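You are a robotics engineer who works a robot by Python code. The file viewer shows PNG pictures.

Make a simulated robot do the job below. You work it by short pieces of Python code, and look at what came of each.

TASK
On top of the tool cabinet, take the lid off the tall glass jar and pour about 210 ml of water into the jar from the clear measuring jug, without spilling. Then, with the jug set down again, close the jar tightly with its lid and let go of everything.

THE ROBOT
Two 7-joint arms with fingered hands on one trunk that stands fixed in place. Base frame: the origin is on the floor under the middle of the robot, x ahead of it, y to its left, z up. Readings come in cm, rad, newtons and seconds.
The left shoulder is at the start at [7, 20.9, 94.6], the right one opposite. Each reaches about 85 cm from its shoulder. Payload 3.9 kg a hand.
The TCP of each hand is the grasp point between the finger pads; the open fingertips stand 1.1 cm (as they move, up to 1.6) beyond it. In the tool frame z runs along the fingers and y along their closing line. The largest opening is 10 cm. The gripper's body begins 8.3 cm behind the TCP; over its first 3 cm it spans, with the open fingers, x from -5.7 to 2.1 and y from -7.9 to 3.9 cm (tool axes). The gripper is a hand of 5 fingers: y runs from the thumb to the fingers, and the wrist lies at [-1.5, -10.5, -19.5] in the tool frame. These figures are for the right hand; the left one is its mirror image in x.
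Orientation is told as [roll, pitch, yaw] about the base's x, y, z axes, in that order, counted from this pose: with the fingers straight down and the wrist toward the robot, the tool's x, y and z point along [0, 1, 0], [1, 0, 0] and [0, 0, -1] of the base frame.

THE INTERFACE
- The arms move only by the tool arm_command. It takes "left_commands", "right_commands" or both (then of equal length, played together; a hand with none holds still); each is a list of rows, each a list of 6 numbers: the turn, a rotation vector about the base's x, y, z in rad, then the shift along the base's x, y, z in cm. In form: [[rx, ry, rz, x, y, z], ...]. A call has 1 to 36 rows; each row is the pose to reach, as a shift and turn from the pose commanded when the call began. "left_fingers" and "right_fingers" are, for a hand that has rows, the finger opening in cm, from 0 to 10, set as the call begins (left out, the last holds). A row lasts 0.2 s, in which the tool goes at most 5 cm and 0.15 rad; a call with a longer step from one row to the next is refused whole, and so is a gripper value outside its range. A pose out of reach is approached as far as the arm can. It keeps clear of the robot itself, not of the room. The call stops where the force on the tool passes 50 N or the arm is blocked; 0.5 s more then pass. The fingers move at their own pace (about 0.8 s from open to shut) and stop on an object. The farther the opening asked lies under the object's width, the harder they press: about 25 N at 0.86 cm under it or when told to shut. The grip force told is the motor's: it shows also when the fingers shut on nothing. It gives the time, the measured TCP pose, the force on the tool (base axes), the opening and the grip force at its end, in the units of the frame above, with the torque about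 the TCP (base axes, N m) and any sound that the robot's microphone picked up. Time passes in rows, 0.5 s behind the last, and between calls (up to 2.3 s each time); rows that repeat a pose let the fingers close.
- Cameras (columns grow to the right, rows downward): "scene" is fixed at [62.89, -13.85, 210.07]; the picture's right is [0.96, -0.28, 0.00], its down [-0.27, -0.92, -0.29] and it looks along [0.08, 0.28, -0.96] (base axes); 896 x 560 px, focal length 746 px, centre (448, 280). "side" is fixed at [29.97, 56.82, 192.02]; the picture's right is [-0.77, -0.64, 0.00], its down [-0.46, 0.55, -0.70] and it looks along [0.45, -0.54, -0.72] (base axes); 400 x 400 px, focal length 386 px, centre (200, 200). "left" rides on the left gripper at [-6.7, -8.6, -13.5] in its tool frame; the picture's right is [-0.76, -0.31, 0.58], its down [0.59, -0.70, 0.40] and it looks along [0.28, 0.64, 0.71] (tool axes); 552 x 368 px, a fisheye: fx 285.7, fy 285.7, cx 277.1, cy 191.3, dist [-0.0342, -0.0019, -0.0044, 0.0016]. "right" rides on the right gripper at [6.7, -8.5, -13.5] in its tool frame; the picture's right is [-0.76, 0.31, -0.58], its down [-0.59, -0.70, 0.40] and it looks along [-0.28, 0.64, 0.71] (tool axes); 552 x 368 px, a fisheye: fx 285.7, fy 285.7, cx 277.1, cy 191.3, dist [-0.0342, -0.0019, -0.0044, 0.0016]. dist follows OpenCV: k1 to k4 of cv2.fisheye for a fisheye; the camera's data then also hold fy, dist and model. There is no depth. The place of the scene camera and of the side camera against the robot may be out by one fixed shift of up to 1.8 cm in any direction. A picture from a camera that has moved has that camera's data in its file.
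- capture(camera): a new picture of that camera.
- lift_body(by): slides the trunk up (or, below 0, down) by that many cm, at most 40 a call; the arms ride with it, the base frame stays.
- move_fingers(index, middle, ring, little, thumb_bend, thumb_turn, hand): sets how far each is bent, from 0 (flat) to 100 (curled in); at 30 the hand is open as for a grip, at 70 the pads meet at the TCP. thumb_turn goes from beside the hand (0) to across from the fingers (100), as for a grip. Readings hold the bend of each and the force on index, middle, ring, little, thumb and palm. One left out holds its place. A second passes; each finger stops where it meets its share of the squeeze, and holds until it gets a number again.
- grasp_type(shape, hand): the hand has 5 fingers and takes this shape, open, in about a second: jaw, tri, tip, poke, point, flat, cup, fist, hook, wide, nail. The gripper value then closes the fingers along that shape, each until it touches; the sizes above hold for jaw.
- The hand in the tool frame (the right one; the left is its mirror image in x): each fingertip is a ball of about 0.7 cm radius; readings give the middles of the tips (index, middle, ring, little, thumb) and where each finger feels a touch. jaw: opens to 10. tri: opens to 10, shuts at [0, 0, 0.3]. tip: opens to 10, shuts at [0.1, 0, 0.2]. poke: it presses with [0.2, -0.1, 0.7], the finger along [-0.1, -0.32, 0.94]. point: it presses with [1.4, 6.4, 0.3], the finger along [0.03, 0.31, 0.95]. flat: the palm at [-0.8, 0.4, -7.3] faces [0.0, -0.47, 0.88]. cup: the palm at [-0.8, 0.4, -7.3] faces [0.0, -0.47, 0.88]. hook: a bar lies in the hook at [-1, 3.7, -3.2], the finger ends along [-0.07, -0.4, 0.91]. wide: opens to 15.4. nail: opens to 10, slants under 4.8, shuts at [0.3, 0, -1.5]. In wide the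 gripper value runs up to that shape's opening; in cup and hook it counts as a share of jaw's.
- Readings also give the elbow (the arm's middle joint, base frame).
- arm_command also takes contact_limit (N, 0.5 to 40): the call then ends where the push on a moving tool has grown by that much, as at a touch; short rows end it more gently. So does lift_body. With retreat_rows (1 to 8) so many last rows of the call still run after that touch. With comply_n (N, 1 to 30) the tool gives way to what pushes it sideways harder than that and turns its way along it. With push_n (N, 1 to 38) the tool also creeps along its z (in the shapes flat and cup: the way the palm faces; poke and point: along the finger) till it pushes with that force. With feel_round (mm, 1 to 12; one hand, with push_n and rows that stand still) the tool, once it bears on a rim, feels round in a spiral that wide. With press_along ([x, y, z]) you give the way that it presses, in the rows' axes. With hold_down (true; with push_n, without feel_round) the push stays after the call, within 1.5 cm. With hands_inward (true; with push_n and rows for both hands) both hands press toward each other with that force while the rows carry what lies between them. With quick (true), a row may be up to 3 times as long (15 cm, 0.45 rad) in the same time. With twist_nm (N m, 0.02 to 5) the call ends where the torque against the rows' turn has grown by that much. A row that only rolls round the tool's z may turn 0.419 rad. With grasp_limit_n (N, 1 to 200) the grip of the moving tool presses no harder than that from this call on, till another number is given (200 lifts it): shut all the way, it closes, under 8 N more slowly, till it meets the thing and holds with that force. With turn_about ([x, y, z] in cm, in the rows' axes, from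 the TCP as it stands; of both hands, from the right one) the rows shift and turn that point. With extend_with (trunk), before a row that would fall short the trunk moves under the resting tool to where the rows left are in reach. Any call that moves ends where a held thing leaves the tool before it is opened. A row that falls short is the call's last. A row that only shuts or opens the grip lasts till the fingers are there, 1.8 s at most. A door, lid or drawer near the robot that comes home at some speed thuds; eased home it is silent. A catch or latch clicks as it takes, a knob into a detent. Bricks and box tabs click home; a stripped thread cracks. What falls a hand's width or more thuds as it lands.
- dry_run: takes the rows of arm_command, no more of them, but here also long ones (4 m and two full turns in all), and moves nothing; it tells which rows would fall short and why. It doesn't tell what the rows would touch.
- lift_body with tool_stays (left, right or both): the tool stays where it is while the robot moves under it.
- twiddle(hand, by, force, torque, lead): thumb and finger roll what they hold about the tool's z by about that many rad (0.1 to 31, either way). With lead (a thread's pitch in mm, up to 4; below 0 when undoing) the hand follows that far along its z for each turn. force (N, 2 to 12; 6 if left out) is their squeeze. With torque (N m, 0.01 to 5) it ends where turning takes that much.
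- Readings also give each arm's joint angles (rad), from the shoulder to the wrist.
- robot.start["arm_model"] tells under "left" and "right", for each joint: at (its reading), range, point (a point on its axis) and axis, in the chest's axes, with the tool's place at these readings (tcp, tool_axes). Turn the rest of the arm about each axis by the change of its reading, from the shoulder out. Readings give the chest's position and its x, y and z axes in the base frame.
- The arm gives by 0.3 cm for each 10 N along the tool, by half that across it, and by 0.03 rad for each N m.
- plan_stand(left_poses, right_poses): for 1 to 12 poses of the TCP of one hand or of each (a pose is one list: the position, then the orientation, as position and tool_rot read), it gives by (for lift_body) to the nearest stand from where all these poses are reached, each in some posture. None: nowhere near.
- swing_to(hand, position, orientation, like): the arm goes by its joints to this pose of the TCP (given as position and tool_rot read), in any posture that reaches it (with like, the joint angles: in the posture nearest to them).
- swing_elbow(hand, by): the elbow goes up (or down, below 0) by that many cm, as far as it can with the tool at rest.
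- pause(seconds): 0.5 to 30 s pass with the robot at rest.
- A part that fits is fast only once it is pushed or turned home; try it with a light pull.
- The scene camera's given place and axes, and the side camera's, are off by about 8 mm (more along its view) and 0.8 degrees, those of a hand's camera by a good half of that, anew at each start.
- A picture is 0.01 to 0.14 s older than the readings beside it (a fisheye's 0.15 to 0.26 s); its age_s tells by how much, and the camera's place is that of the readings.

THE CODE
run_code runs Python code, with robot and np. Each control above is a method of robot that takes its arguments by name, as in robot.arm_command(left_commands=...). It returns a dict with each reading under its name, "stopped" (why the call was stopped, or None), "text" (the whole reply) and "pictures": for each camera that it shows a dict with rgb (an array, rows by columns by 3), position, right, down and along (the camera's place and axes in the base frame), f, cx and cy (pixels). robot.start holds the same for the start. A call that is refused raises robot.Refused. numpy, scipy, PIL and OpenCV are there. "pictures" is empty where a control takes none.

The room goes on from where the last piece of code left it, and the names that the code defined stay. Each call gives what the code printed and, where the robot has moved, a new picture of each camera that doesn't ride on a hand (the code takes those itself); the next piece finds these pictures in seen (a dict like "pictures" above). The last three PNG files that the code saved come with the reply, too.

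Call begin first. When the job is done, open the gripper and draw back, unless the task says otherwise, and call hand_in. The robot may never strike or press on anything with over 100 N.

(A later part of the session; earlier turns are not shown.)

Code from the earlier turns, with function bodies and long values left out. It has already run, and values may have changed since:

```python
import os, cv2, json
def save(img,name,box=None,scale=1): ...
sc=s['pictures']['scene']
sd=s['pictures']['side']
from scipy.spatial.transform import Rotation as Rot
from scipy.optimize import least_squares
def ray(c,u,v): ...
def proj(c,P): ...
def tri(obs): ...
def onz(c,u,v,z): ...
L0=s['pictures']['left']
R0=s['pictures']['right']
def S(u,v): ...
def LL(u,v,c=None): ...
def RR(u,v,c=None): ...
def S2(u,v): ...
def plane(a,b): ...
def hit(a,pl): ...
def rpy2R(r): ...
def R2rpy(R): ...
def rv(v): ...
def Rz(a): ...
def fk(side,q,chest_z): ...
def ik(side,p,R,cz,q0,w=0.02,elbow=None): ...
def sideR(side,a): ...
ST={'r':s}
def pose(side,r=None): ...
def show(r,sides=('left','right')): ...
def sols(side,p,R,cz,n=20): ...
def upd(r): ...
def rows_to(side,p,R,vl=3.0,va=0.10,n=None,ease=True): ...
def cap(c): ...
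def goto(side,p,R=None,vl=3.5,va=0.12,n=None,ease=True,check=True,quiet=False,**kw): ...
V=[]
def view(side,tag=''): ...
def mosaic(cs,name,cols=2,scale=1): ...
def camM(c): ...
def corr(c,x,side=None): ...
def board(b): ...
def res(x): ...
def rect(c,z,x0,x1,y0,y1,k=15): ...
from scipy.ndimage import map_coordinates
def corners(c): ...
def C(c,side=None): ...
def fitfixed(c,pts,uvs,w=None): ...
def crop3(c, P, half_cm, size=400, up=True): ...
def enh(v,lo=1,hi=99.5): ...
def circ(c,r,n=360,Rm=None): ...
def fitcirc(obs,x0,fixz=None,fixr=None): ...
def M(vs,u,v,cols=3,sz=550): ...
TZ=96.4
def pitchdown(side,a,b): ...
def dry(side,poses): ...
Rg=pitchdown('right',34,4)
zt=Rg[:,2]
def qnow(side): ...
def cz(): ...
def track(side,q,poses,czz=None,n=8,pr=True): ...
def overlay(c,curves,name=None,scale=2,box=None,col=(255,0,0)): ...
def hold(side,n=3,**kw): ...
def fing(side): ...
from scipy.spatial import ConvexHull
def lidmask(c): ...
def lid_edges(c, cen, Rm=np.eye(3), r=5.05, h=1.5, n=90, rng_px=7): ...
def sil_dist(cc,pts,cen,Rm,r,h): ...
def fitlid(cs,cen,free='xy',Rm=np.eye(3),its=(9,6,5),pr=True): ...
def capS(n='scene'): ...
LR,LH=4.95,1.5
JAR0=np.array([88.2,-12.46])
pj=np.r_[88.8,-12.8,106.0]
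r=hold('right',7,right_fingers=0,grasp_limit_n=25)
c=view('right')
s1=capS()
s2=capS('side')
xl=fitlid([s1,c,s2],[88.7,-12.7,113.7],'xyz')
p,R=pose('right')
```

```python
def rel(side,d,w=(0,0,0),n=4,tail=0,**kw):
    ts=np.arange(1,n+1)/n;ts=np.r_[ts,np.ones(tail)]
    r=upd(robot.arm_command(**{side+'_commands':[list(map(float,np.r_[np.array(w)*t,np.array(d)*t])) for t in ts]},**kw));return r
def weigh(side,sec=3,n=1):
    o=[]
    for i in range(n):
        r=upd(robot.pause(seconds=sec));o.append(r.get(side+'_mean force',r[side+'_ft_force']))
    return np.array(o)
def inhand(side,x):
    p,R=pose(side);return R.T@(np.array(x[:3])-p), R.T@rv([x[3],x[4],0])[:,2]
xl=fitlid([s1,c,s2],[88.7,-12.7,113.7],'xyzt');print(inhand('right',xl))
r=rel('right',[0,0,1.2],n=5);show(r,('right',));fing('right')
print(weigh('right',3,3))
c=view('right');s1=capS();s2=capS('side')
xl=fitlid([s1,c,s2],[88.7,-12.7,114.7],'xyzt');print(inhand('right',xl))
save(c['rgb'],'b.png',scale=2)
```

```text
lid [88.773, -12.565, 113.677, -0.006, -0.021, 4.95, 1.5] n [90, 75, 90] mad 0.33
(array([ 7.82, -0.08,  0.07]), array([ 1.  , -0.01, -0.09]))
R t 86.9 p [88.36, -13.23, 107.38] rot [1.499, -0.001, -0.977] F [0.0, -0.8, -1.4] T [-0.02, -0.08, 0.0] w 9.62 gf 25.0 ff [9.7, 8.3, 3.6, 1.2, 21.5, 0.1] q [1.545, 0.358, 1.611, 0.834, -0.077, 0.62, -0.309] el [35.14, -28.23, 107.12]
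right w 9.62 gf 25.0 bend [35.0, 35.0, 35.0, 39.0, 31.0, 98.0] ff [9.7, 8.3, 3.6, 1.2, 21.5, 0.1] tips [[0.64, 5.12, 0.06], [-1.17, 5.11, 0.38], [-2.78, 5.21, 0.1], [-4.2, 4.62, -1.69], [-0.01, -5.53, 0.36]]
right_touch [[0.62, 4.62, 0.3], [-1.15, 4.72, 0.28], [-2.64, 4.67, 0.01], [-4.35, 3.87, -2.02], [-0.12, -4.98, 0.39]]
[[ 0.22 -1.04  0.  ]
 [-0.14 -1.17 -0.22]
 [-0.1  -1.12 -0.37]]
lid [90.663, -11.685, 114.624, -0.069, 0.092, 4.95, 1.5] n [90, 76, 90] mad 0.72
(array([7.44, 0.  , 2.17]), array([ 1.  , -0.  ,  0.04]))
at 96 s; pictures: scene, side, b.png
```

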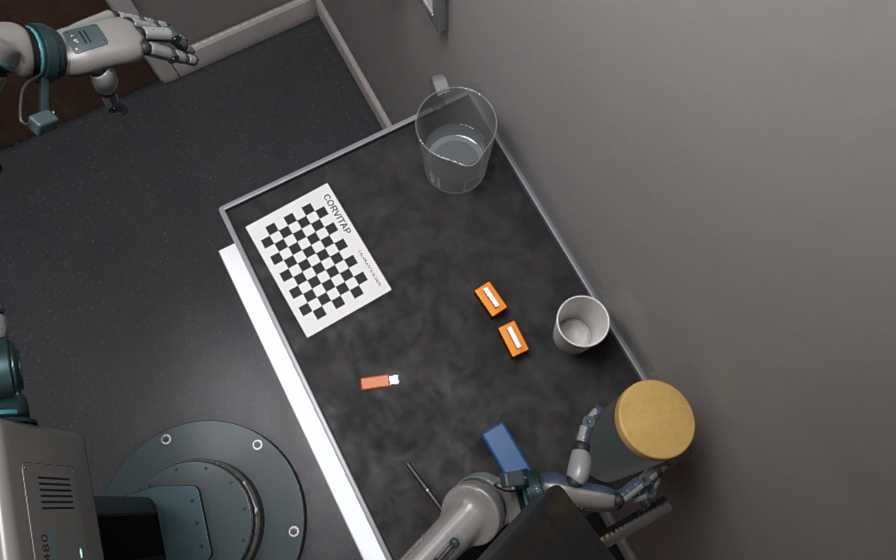

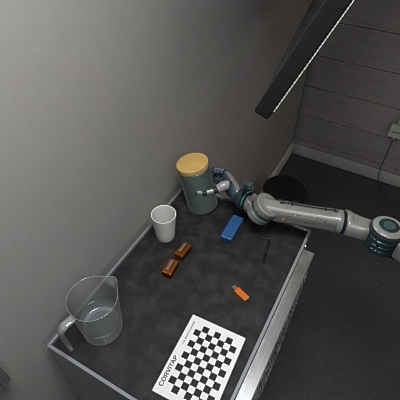

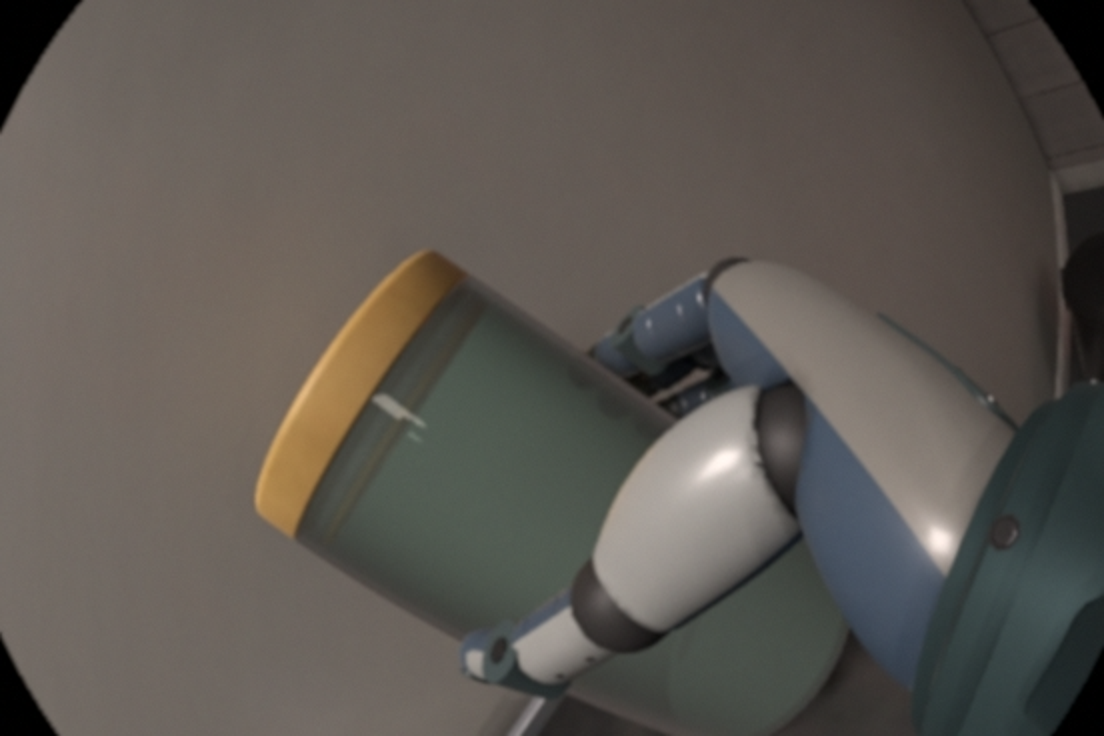

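```python
x=np.r_[90.7,-11.7,114.6,-0.1,0.15]
for i in range(3):
    Rm=rv([x[3],x[4],0]);y=fitlid([s1,c,s2],x[:3],'xyzt',Rm=Rm,its=(12,8,6));w=Rot.from_matrix(rv([y[3],y[4],0])@Rm).as_rotvec();x=np.r_[y[:3],w[:2]]
print(x.tolist(),np.degrees(np.hypot(x[3],x[4])));print(inhand('right',x))
Rm=rv([x[3],x[4],0]);cur=[circ(x[:3]-Rm[:,2]*h,4.95,60,Rm) for h in (0,1.5,17.3)]
print('lowest',cur[2][np.argmin(cur[2][:,2])])
overlay(c,cur,'a.png',2);overlay(s2,cur,'b.png',8,(160,135,260,235));overlay(s1,cur,'c.png',5,(550,360,720,530))
print(ST['r']['text'])
```

```text
lid [90.684, -11.638, 114.622, 0.033, -0.058, 4.95, 1.5] n [90, 87, 90] mad 0.73
lid [90.685, -11.638, 114.61, -0.004, 0.003, 4.95, 1.5] n [90, 87, 90] mad 0.72
lid [90.686, -11.638, 114.61, 0.0, 0.0, 4.95, 1.5] n [90, 87, 90] mad 0.72
[90.68586238550901, -11.638327685879315, 114.61038237572161, -0.07024501846881757, 0.09460142600846654] 6.751133380914143
(array([ 7.43, -0.02,  2.22]), array([ 1.  , -0.  ,  0.05]))
lowest [93.03 -9.96 96.85]
time_s: 96.4
left_position: [42.1, 47.92, 121.93]
left_tool_rot: [0.004, -0.199, 0.305]
left_ft_force: [-0.4, 0.0, -0.3]
left_mean force: [-0.11, -0.16, 0.02]
left_ft_torque: [0.01, 0.01, -0.01]
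left_grip_width: 9.97
left_finger_force: 0.0
left_shape: jaw
left_bend: [30.0, 30.0, 30.0, 30.0, 30.0, 98.0]
left_finger forces: [0.1, 0.1, 0.0, 0.0, 0.0, 0.0]
left_fingertips: [[-0.65, 5.48, 0.0], [1.04, 5.72, 0.42], [2.8, 5.87, -0.05], [4.3, 5.43, -2.12], [-0.02, -5.83, 0.36]]
left_joint angles: [2.646, 1.531, 1.468, 1.751, -0.983, -2.201, 1.166]
left_elbow: [9.45, 49.7, 111.29]
right_position: [88.43, -13.2, 107.36]
right_tool_rot: [1.499, -0.002, -0.979]
right_ft_force: [0.5, -1.7, 0.3]
right_mean force: [-0.35, -1.42, -0.02]
right_ft_torque: [-0.07, -0.05, 0.0]
right_grip_width: 9.34
right_finger_force: 25.5
right_shape: wide
right_bend: [35.0, 35.0, 35.0, 30.0, 31.0, 98.0]
right_finger forces: [10.6, 8.8, 4.8, 0.1, 22.6, 0.0]
right_fingertips: [[0.59, 5.13, 0.04], [-1.17, 5.14, 0.43], [-2.67, 5.05, 0.13], [-4.31, 5.45, -2.14], [-0.01, -5.53, 0.36]]
right_touch: [[0.58, 4.57, 0.21], [-1.06, 4.73, 0.44], [-2.71, 4.54, 0.21], -, [-0.01, -5.12, 0.37]]
right_joint angles: [1.545, 0.354, 1.611, 0.831, -0.079, 0.618, -0.309]
right_elbow: [34.7, -28.43, 107.27]
trunk travel left (down, up): [-71.9, 12.1]
chest position: [-0.09, -0.06, 107.74]
chest axes: [[1.0, 0.0, -0.0001], [0.0, 1.0, 0.0002], [0.0001, -0.0002, 1.0]]
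at 96 s; pictures: a.png, b.png, c.png
```

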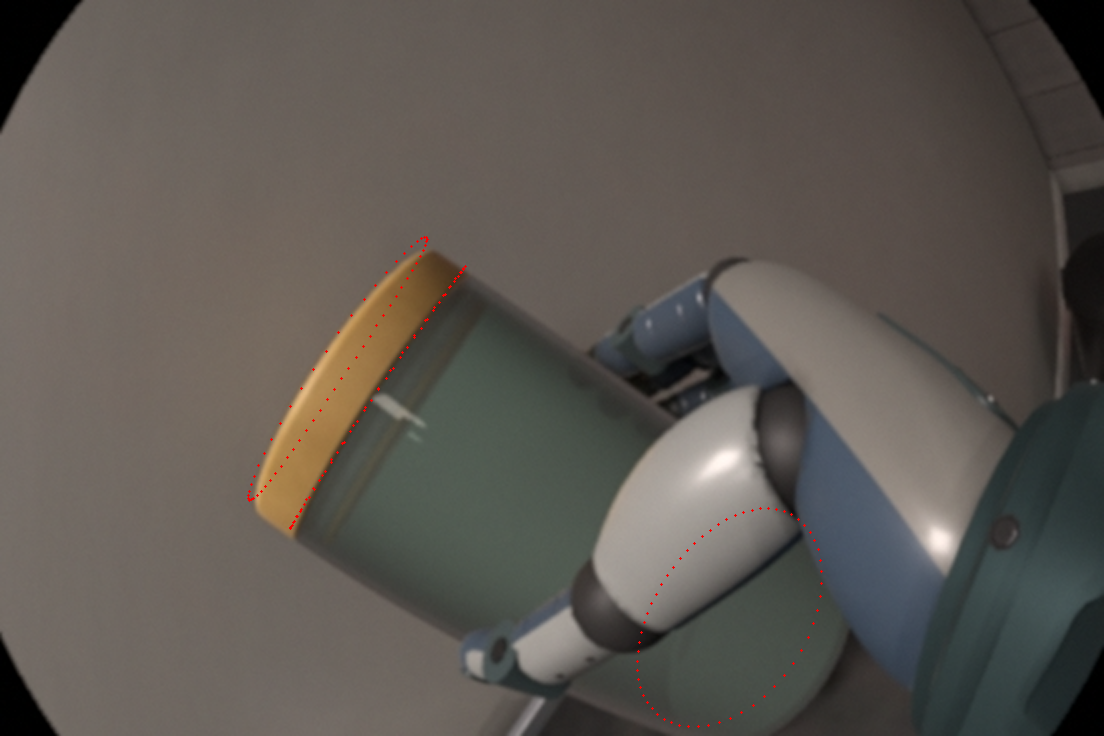

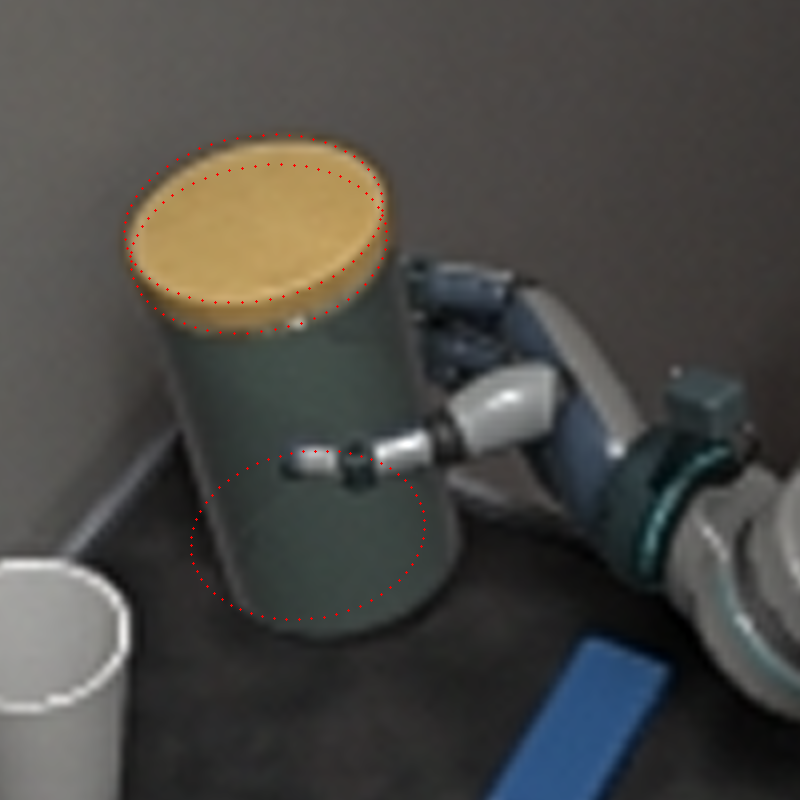

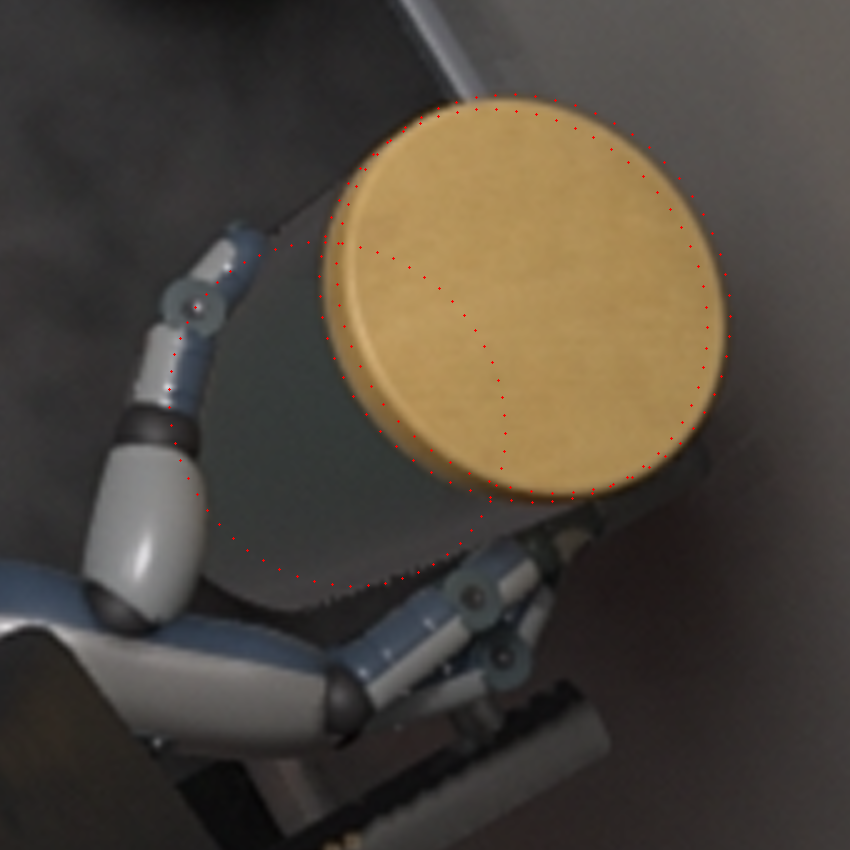

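```python
zh=np.r_[zt[:2],0]/np.linalg.norm(zt[:2])
r=rel('right',-1.9*zh+[0,0,-0.8],n=10,tail=2,right_fingers=0,grasp_limit_n=12);show(r,('right',));fing('right');print(r.get('right_mean force'))
c=view('right');s1=capS();s2=capS('side')
xl=fitlid([s1,c,s2],[88.2,-13.3,113.8],'xyz',its=(14,8,6))
cur=[circ(xl[:3]-[0,0,h],4.95,60) for h in (0,1.5,17.3)]
overlay(c,cur,'a.png',2);overlay(s2,cur,'b.png',8,(160,135,260,235))
p,R=pose('right');print(R.T@(np.r_[xl[:2],p[2]]-p))
```

```text
R t 98.9 p [86.7, -14.21, 106.51] rot [1.503, -0.005, -0.975] F [-0.5, 0.8, 1.0] T [-0.01, -0.16, 0.0] w 9.38 gf 11.6 ff [3.4, 5.0, 1.7, 0.0, 10.6, 0.0] q [1.532, 0.454, 1.599, 0.986, -0.129, 0.681, -0.281] el [34.37, -30.83, 106.75]
right w 9.38 gf 11.6 bend [34.0, 35.0, 35.0, 29.0, 32.0, 98.0] ff [3.4, 5.0, 1.7, 0.0, 10.6, 0.0] tips [[0.62, 5.29, 0.19], [-1.02, 5.08, 0.4], [-2.79, 5.0, 0.06], [-4.31, 5.52, -2.19], [0.07, -5.58, 0.35]]
right_touch [[0.55, 4.62, 0.39], [-1.01, 4.71, 0.53], [-2.64, 4.46, 0.31], None, [0.06, -5.07, 0.26]]
[-0.88, 0.61, 1.63]
lid [87.853, -13.305, 113.781, 0.0, 0.0, 4.95, 1.5] n [90, 80, 90] mad 0.40
[ 0.1  -0.13  1.46]
at 99 s; pictures: scene, side, a.png, b.png
```

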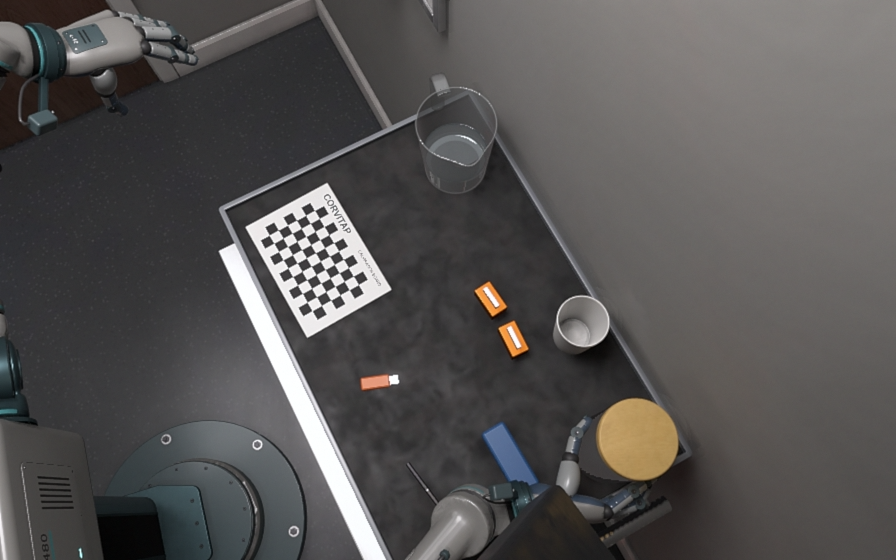

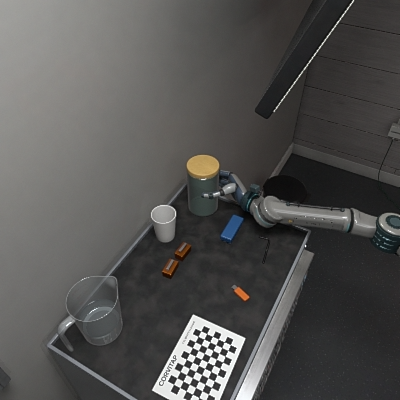

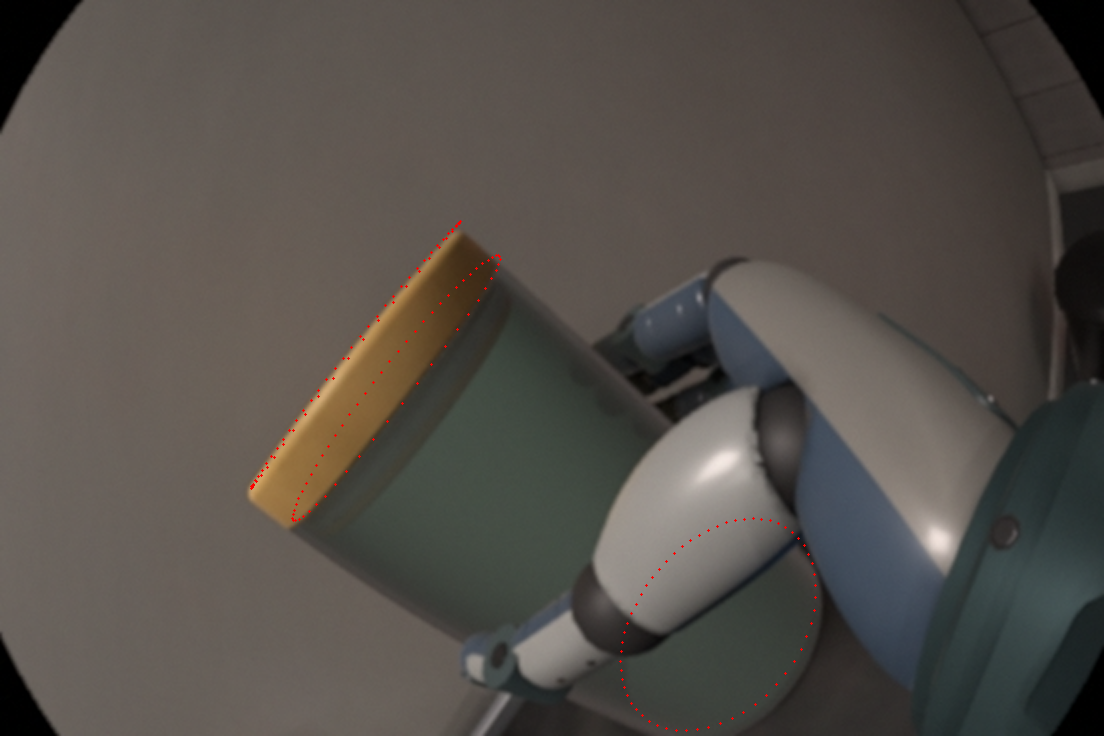

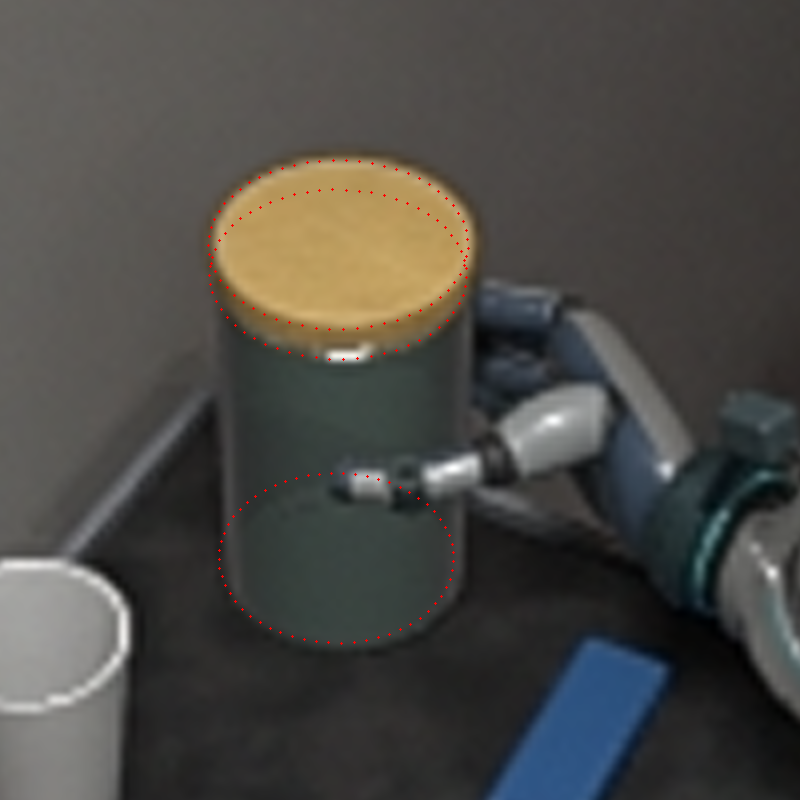

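```python
r=hold('right',4,right_fingers=12.5)
def jarnow(g,free='xy',cams=('scene','right'),pr=False):
    cs=[]
    for n in cams:
        c=dict(cap(n));c['side']=n;cs.append(c)
    return fitlid(cs,g,free,its=(12,7,5),pr=pr),cs
def jar_tool(x,side='right'):
    p,R=pose(side);return R.T@(np.r_[x[:2],p[2]]-p)
xl,cs=jarnow([87.8,-13.3,113.65],pr=True,cams=('scene','right','side'));print(jar_tool(xl))
Rg0=pitchdown('right',34,2)
pj=np.r_[xl[:2],107.0]
goto('right',pj-0.0*zh,Rg0,vl=0.6)
for w in (11.2,10.4):
    r=hold('right',3,right_fingers=w);fing('right')
    xl,cs=jarnow(xl[:3]);print(r['time_s'],jar_tool(xl))
r=hold('right',4,right_fingers=0,grasp_limit_n=10);fing('right');print(r['right_mean force'])
for i in range(3):
    xl,cs=jarnow(xl[:3]);print(ST['r']['time_s'],xl[:2],jar_tool(xl));r=upd(robot.pause(seconds=2));print(r['right_mean force'],r['right_finger forces'],r['right_grip_width'])
fing('right')
```

```text
lid [87.632, -13.174, 113.65, 0.0, 0.0, 4.95, 1.5] n [90, 87, 90] mad 0.64
[ 0.08 -0.23  1.18]
R t 102.8 p [87.64, -13.25, 106.86] rot [1.539, 0.005, -0.977] F [0.1, 0.1, -0.3] T [0.01, 0.03, 0.0] w 12.61 gf 0.0 ff [0.1, 0.0, 0.0, 0.0, 0.1, 0.0] q [1.52, 0.398, 1.618, 0.908, -0.175, 0.649, -0.218] el [34.61, -29.25, 106.77]
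right w 11.26 gf 0.1 bend [28.0, 27.0, 27.0, 24.0, 5.0, 99.0] ff [0.0, 0.0, 0.0, 0.1, 0.1, 0.0] tips [[0.57, 6.11, -0.31], [-1.08, 6.19, 0.08], [-2.7, 6.3, -0.28], [-4.44, 5.9, -2.52], [-0.02, -6.37, 0.02]]
104.2 [ 0.   -0.1   0.08]
right w 9.95 gf 0.8 bend [29.0, 31.0, 29.0, 34.0, 28.0, 98.0] ff [2.3, 0.0, 0.9, 0.0, 1.9, 0.1] tips [[0.61, 5.73, -0.13], [-1.15, 5.62, 0.4], [-2.69, 5.8, 0.03], [-4.25, 4.94, -1.9], [-0.12, -5.66, 0.27]]
right_touch [[0.72, 4.15, -2.11], None, [-2.82, 4.3, -1.79], None, [-0.03, -5.06, 0.46]]
106.1 [0.01 0.04 0.31]
right w 9.79 gf 10.1 bend [31.0, 32.0, 30.0, 35.0, 32.0, 98.0] ff [4.5, 2.2, 1.3, 0.8, 9.2, 0.0] tips [[0.61, 5.56, 0.1], [-1.12, 5.41, 0.49], [-2.76, 5.68, 0.1], [-4.25, 4.94, -1.9], [-0.03, -5.51, 0.38]]
right_touch [[0.7, 4.47, -1.52], [-1.12, 4.81, 0.0], [-2.81, 4.53, -1.24], [-4.38, 4.12, -2.51], [0.04, -4.97, 0.38]]
[-0.59, -0.04, 0.16]
107.3 [ 87.9  -13.02] [0.02 0.1  0.43]
[-0.53, 0.33, 0.13] [6.8, 2.2, 0.6, 0.0, 8.8, 0.0] 9.73
109.3 [ 87.93 -13.02] [0.02 0.08 0.47]
[-0.39, 0.05, 0.33] [5.6, 2.2, 1.8, 0.0, 8.7, 0.0] 9.74
111.3 [ 87.91 -13.02] [0.02 0.09 0.46]
[-0.43, 0.01, 0.08] [5.5, 2.3, 2.1, 0.0, 9.2, 0.0] 9.71
right w 9.71 gf 9.8 bend [29.0, 33.0, 30.0, 29.0, 32.0, 98.0] ff [5.5, 2.3, 2.1, 0.0, 9.2, 0.0] tips [[0.61, 5.69, -0.09], [-0.96, 5.44, 0.41], [-2.96, 5.59, 0.06], [-4.36, 5.46, -2.12], [-0.03, -5.51, 0.38]]
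right_touch [[0.66, 4.19, -2.09], [-0.97, 4.81, 0.02], [-2.96, 4.56, -1.41], None, [0.02, -5.05, 0.38]]
at 113 s; pictures: scene, side
```

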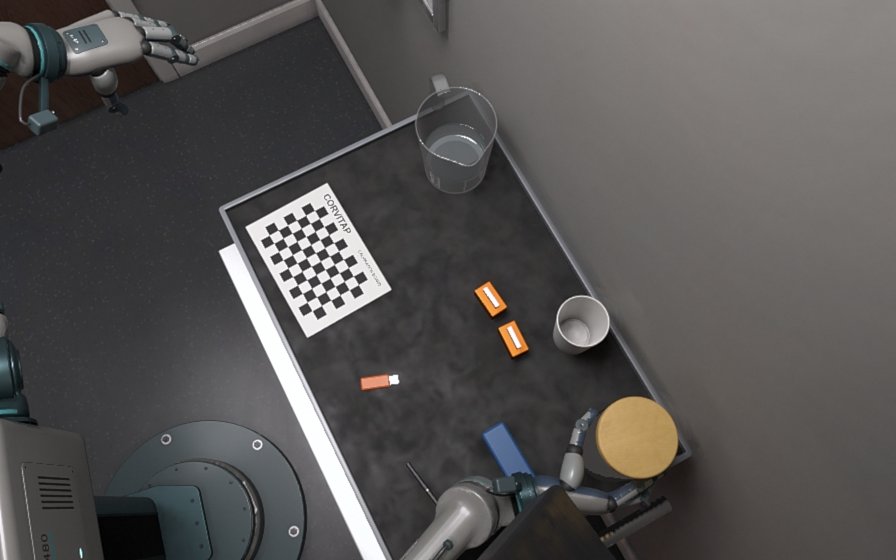

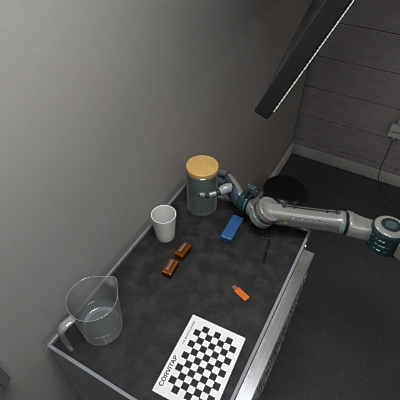

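```python
for i in range(4):
    r=rel('right',[0,0,-0.2],n=2,tail=3)
    print(r['time_s'],r['right_position'],r['right_mean force'],r['right_ft_torque'],r['right_finger forces'],r['right_fingertips'][0],r['right_fingertips'][4])
    if r['right_mean force'][2]>22: break
for i in range(3):
    r=upd(robot.pause(seconds=1.5));print(r['time_s'],r['right_position'],r['right_mean force'],r['right_finger forces'])
xl,cs=jarnow(xl[:3]);print(jar_tool(xl));fing('right')
```

```text
114.5 [87.51, -13.23, 106.83] [-0.16, -0.17, 1.74] [-0.08, 0.01, -0.02] [5.4, 2.2, 1.9, 0.0, 8.8, 0.0] [0.61, 5.69, -0.09] [-0.03, -5.51, 0.38]
115.6 [87.62, -13.27, 106.73] [-0.23, -0.27, 4.72] [-0.11, -0.04, -0.01] [4.8, 2.2, 1.9, 0.0, 8.3, 0.0] [0.71, 5.72, -0.03] [0.11, -5.47, 0.28]
116.7 [87.6, -13.25, 106.68] [0.1, -1.03, 6.02] [-0.15, -0.05, 0.04] [5.2, 2.2, 1.9, 0.0, 8.3, 0.1] [0.71, 5.72, -0.03] [0.11, -5.47, 0.28]
117.8 [87.56, -13.13, 106.63] [0.95, -1.29, 7.38] [-0.18, -0.07, 0.02] [5.7, 2.3, 2.4, 0.0, 8.9, 0.0] [0.71, 5.72, -0.03] [0.26, -5.5, 0.21]
119.3 [87.55, -13.14, 106.64] [0.81, -1.29, 7.46] [5.2, 2.4, 2.2, 0.0, 8.2, 0.1]
120.8 [87.56, -13.13, 106.64] [0.83, -0.98, 7.59] [5.4, 2.4, 2.4, 0.0, 8.9, 0.0]
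122.3 [87.56, -13.13, 106.64] [0.76, -1.04, 7.66] [5.5, 2.5, 2.5, 0.0, 8.8, 0.0]
[0.01 0.11 0.35]
right w 9.79 gf 9.1 bend [29.0, 32.0, 32.0, 29.0, 32.0, 98.0] ff [5.5, 2.5, 2.5, 0.0, 8.8, 0.0] tips [[0.71, 5.72, -0.03], [-1.0, 5.39, 0.5], [-2.75, 5.45, 0.07], [-4.36, 5.46, -2.12], [0.11, -5.47, 0.32]]
right_touch [[0.76, 4.15, -2.11], [-1.06, 4.86, 0.07], [-2.67, 4.92, -0.39], None, [0.13, -5.06, 0.41]]
at 122 s; pictures: scene, side
```

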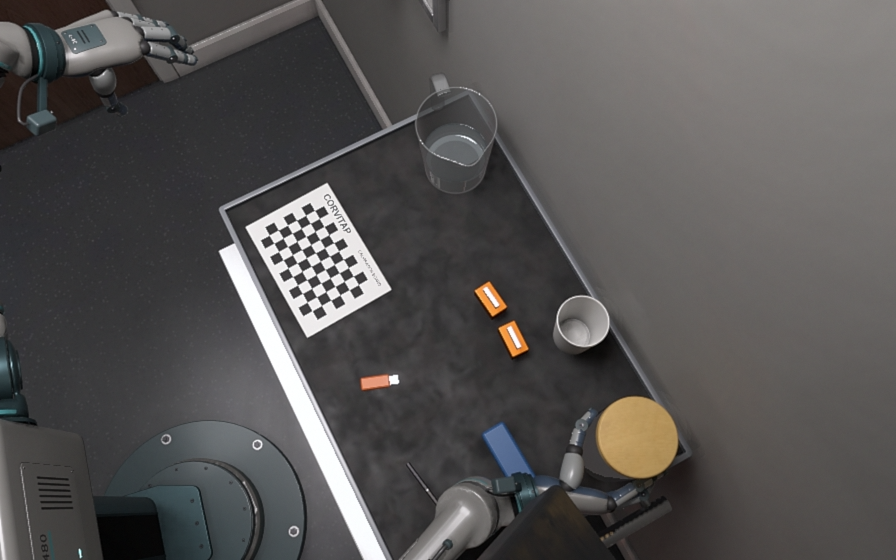

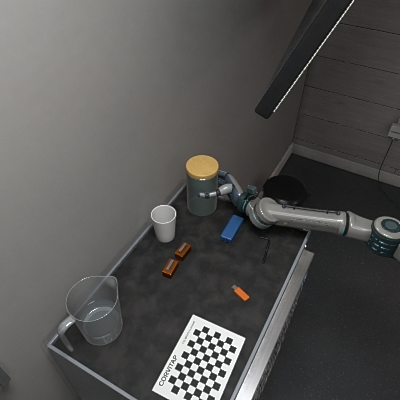

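```python
r=rel('right',[0,0,0.6],n=3,tail=3);print(r['right_position'],r['right_mean force'])
r=hold('right',5,right_fingers=0,grasp_limit_n=18);fing('right');print(r['right_mean force'])
xl,cs=jarnow(xl[:3]);print(xl[:3],jar_tool(xl));x_ref=xl.copy()
for i in range(5):
    r=rel('right',[0,0,0.3],n=2,tail=3)
    xl,cs=jarnow(xl[:3],'xyz',cams=('scene','right','side'))
    print(r['time_s'],r['right_position'],r['right_mean force'],r['right_ft_torque'],r['right_finger forces'],'lid',xl[:3],inhand('right',xl)[0]);print('   ',r['right_touch'])
    if np.linalg.norm(xl[:2]-x_ref[:2])>0.8: break
save(cs[1]['rgb'],'a.png',scale=2)
```

```text
[87.6, -13.32, 106.78] [-0.07, -0.99, 3.29]
right w 9.84 gf 18.4 bend [30.0, 33.0, 31.0, 29.0, 31.0, 98.0] ff [9.7, 4.4, 3.5, 0.1, 15.9, 0.0] tips [[0.57, 5.51, -0.01], [-1.01, 5.34, 0.53], [-2.79, 5.48, 0.12], [-4.36, 5.46, -2.12], [-0.09, -5.54, 0.27]]
right_touch [[0.75, 4.17, -2.03], [-0.98, 4.75, -0.05], [-2.78, 4.77, -0.44], None, [0.02, -5.03, 0.43]]
[0.1, -1.32, 2.81]
[ 87.96 -13.   113.65] [ 0.02 -0.07  0.51]
125.8 [87.64, -13.19, 106.89] [-0.55, -0.43, -0.12] [0.04, 0.0, 0.01] [9.0, 4.5, 3.6, 0.0, 16.7, 0.0] lid [ 87.94 -13.01 113.69] [ 6.81 -0.02  0.1 ]
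    [[0.7, 4.18, -2.01], [-1.1, 4.83, 0.04], [-2.76, 4.84, -0.32], None, [-0.08, -5.04, 0.4]]
126.9 [87.68, -13.11, 107.04] [-0.28, -0.13, -2.96] [0.01, 0.0, -0.02] [8.7, 4.4, 4.0, 0.0, 16.7, 0.0] lid [ 88.05 -12.87 113.86] [ 6.83 -0.03  0.19]
    [[0.7, 4.22, -2.01], [-1.08, 4.81, -0.1], [-2.87, 4.91, -0.45], None, [-0.08, -5.07, 0.47]]
128.6 [87.76, -13.2, 107.58] [0.0, 0.04, -4.48] [-0.01, 0.05, 0.02] [8.3, 4.2, 4.2, 0.0, 16.3, 0.0] lid [ 88.11 -12.94 114.41] [ 6.84 -0.06  0.18]
    [[0.69, 4.22, -1.97], [-1.04, 4.78, 0.0], [-2.92, 4.77, -0.4], None, [0.09, -4.99, 0.43]]
129.7 [87.56, -13.16, 108.03] [-0.31, 0.31, -4.09] [-0.03, 0.02, 0.01] [8.3, 4.4, 4.1, 0.0, 16.5, 0.0] lid [ 88.09 -12.95 114.65] [6.64 0.09 0.31]
    [[0.72, 4.15, -2.02], [-1.13, 4.81, 0.02], [-2.82, 4.77, -0.45], None, [-0.02, -4.96, 0.35]]
130.8 [87.63, -13.21, 108.11] [-0.15, -0.05, -4.36] [-0.05, 0.02, 0.04] [8.8, 4.9, 4.9, 0.1, 17.8, 0.1] lid [ 88.07 -12.94 114.92] [ 6.82 -0.02  0.26]
    [[0.67, 4.23, -2.01], [-1.08, 4.84, 0.0], [-2.95, 4.8, -0.32], None, [-0.08, -5.01, 0.45]]
at 131 s; pictures: scene, side, a.png
```

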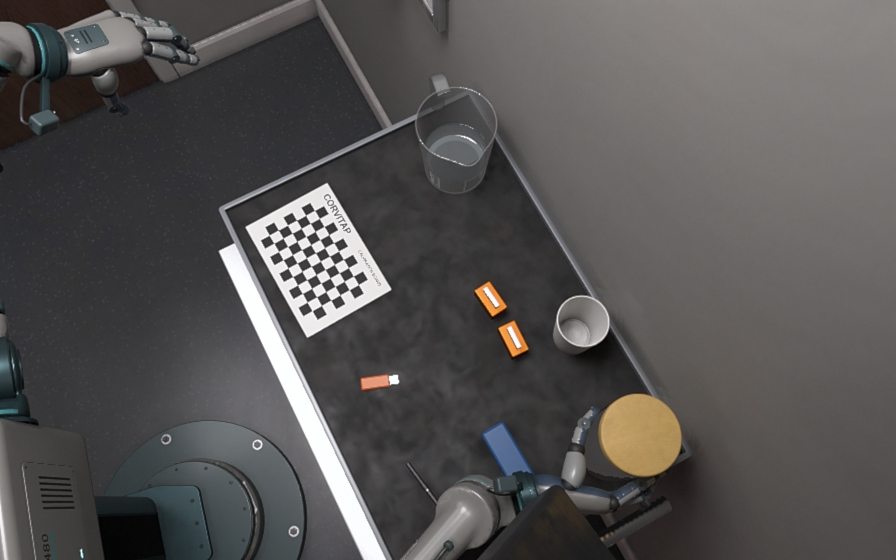

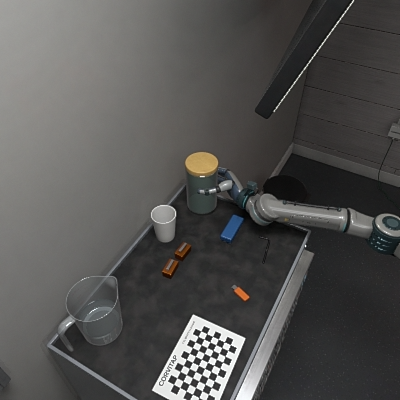

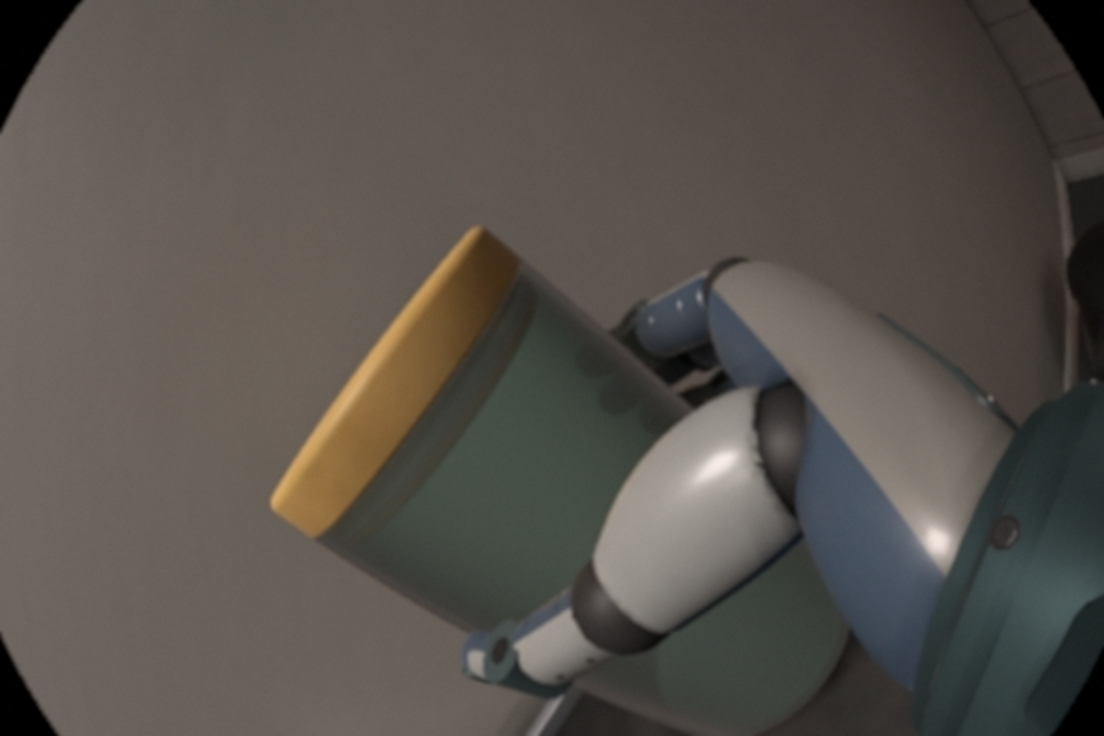

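```python
for i in range(3):
    r=upd(robot.pause(seconds=2.5))
    xl,cs=jarnow(xl[:3],'xyz',cams=('scene','right','side'))
    print(r['time_s'],r['right_mean force'],r['right_finger forces'],r['right_bend'],'lid',xl[:3],inhand('right',xl)[0])
TV=[crop3(c,[74,2,97],17,800) for c in [sc,V[6]]]
mosaic(TV,'a.png')
im,uv,xs,ys=rect(C(sc),TZ+0.8,40,100,-28,52,k=12);im=im.copy()
for gx in range(40,101,10): cv2.line(im,(int((gx-40)*12),0),(int((gx-40)*12),959),(0,255,0),1);cv2.putText(im,str(gx),(int((gx-40)*12)+2,14),0,.5,(0,255,0))
for gy in range(-20,51,10): cv2.line(im,(0,int((52-gy)*12)),(719,int((52-gy)*12)),(0,255,0),1);cv2.putText(im,str(gy),(2,int((52-gy)*12)-2),0,.5,(0,255,0))
save(im,'b.png')
```

```text
133.3 [0.04, -0.01, -4.51] [9.1, 5.4, 5.3, 0.1, 19.4, 0.1] [30.0, 33.0, 31.0, 29.0, 30.0, 98.0] lid [ 88.09 -12.96 114.9 ] [6.81 0.02 0.27]
135.8 [-0.07, -0.18, -4.48] [9.1, 5.4, 5.2, 0.1, 19.4, 0.1] [30.0, 33.0, 31.0, 29.0, 30.0, 98.0] lid [ 88.09 -12.96 114.9 ] [6.81 0.01 0.27]
138.3 [0.01, 0.09, -4.43] [9.3, 5.6, 5.4, 0.1, 19.3, 0.0] [30.0, 33.0, 31.0, 29.0, 30.0, 98.0] lid [ 88.12 -12.95 114.91] [6.82 0.01 0.3 ]
at 138 s; pictures: scene, side, a.png, b.png
```

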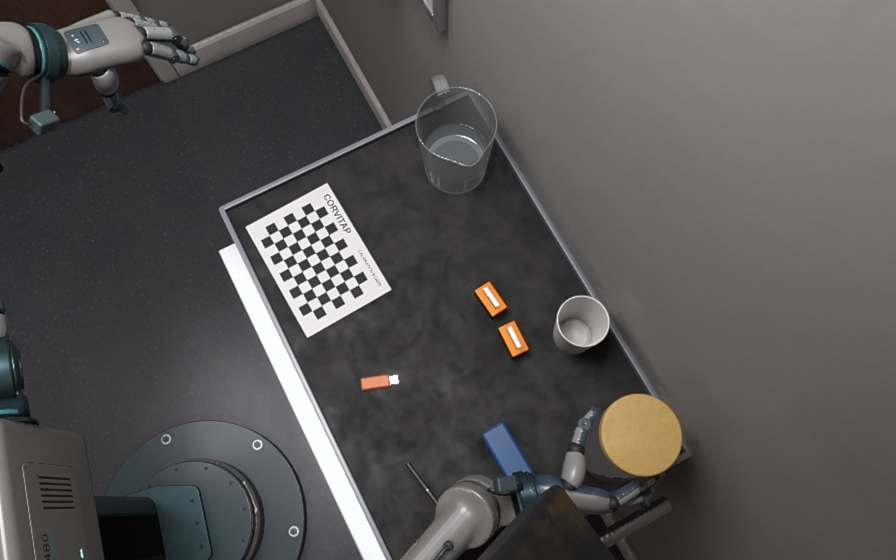

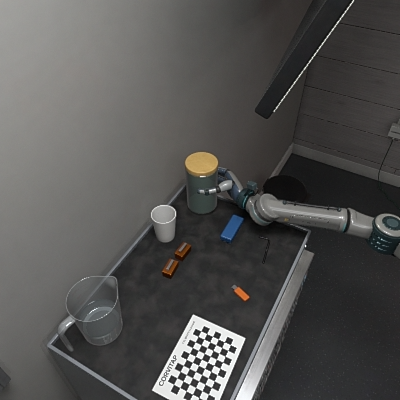

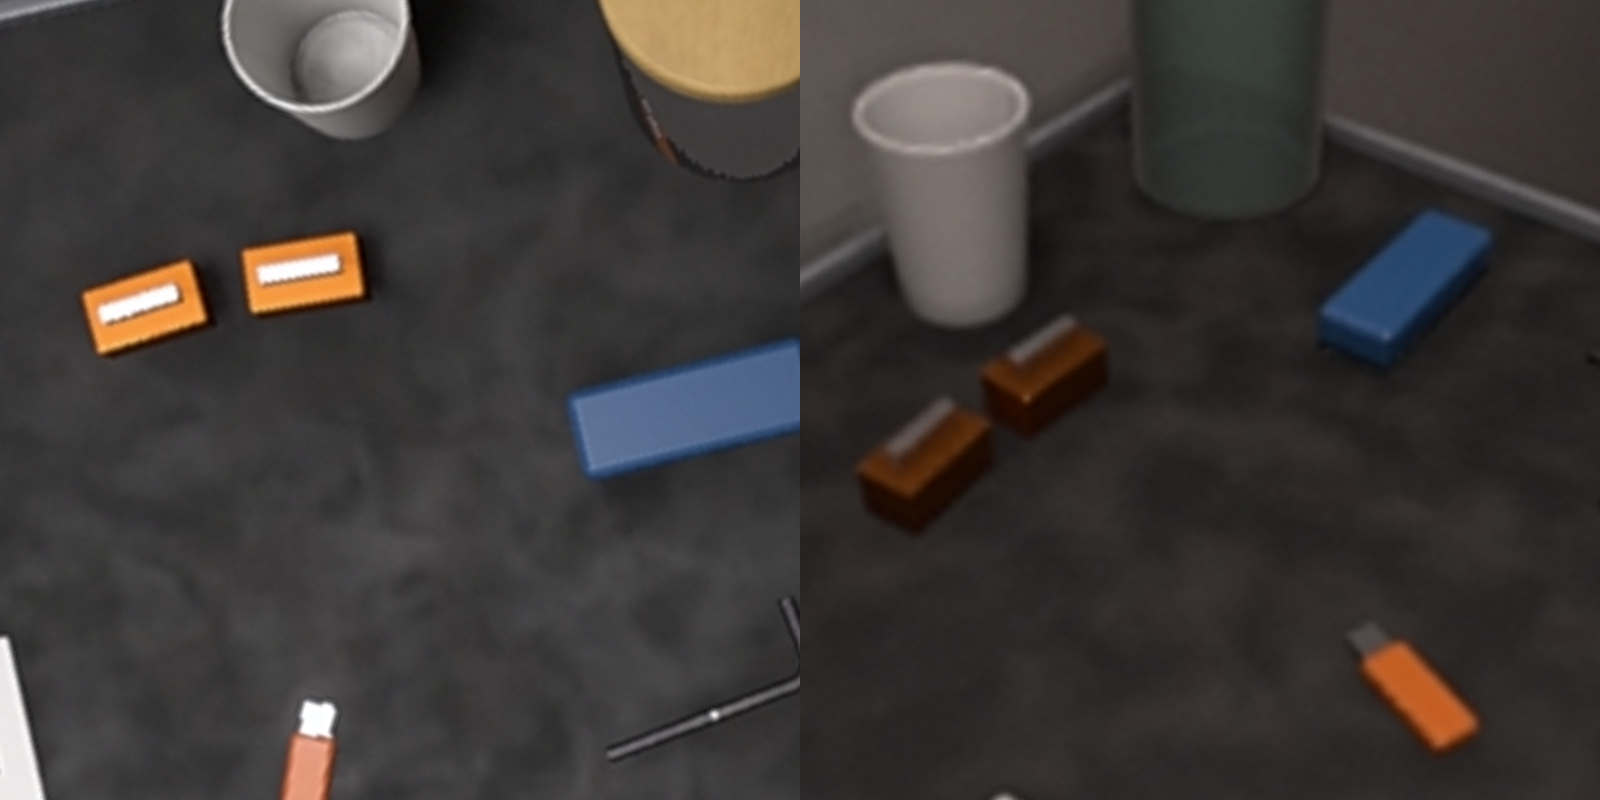

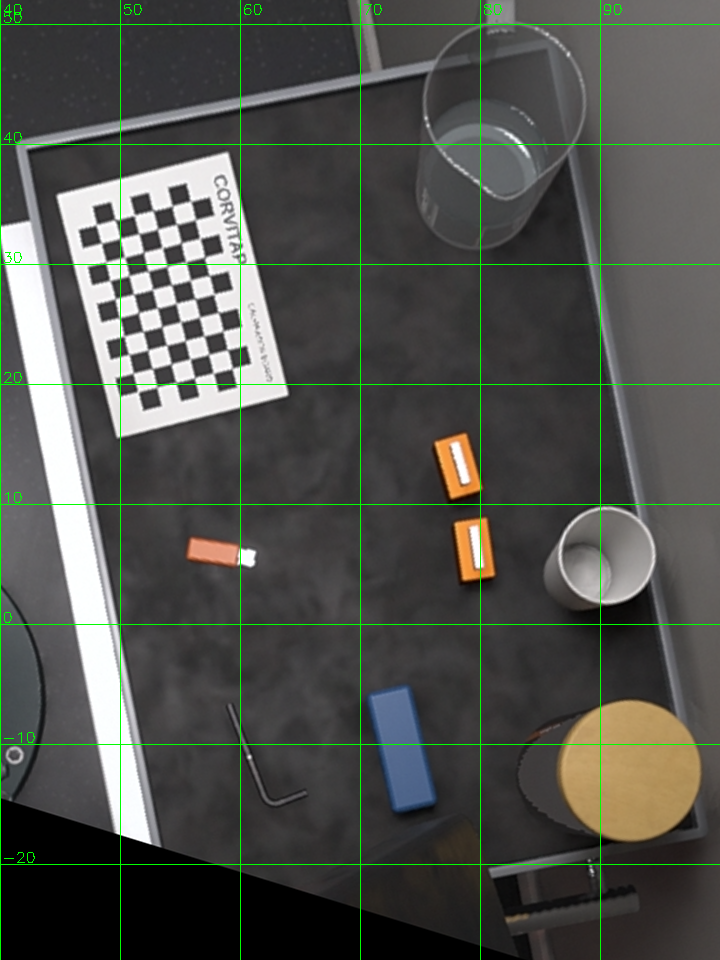

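```python
p,R=pose('right');lid_in=R.T@(xl[:3]-p);print(lid_in);R_jar0=R.copy()
JW=np.array([66.5,0.3])
Rw=Rz(10)@R
def tcp_for(lidpos,R,lin): return np.array(lidpos,float)-R@lin
goto('right',tcp_for([87.5,-12.4,117.3],R,lid_in),R,vl=0.7)
xl,cs=jarnow([87.5,-12.4,117.3],'xyz',cams=('scene','right','side'));print(inhand('right',xl)[0],ST['r']['right_finger forces'])
if np.linalg.norm(inhand('right',xl)[0]-lid_in)<0.5:
    goto('right',tcp_for([*JW,117.3],Rw,lid_in),Rw,vl=1.6)
    xl,cs=jarnow([*JW,117.3],'xyz',cams=('scene','right','side'));print(xl[:3],inhand('right',xl)[0],ST['r']['right_finger forces'])
```

```text
[6.82 0.01 0.3 ]
R t 139.8 p [86.92, -12.73, 110.71] rot [1.534, 0.006, -0.975] F [0.3, 0.4, -4.2] T [-0.01, 0.01, 0.01] w 9.99 gf 17.8 ff [5.7, 6.7, 5.4, 0.1, 17.6, 0.0] q [1.6, 0.415, 1.587, 0.962, -0.065, 0.698, -0.309] el [34.61, -29.76, 108.7]
[6.76 0.09 0.23] [5.7, 6.7, 5.4, 0.1, 17.6, 0.0]
R t 144.7 p [66.1, 0.03, 110.37] rot [1.532, 0.005, -0.809] F [0.7, 0.8, -3.7] T [0.01, 0.02, -0.03] w 9.96 gf 18.1 ff [4.9, 5.5, 4.6, 0.0, 15.2, 0.1] q [1.686, 0.688, 1.517, 1.934, -0.255, 1.33, -0.393] el [30.67, -36.98, 110.01]
[ 66.42   0.15 117.19] [6.82 0.1  0.05] [4.9, 5.5, 4.6, 0.0, 15.2, 0.1]
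at 145 s; pictures: scene, side
```

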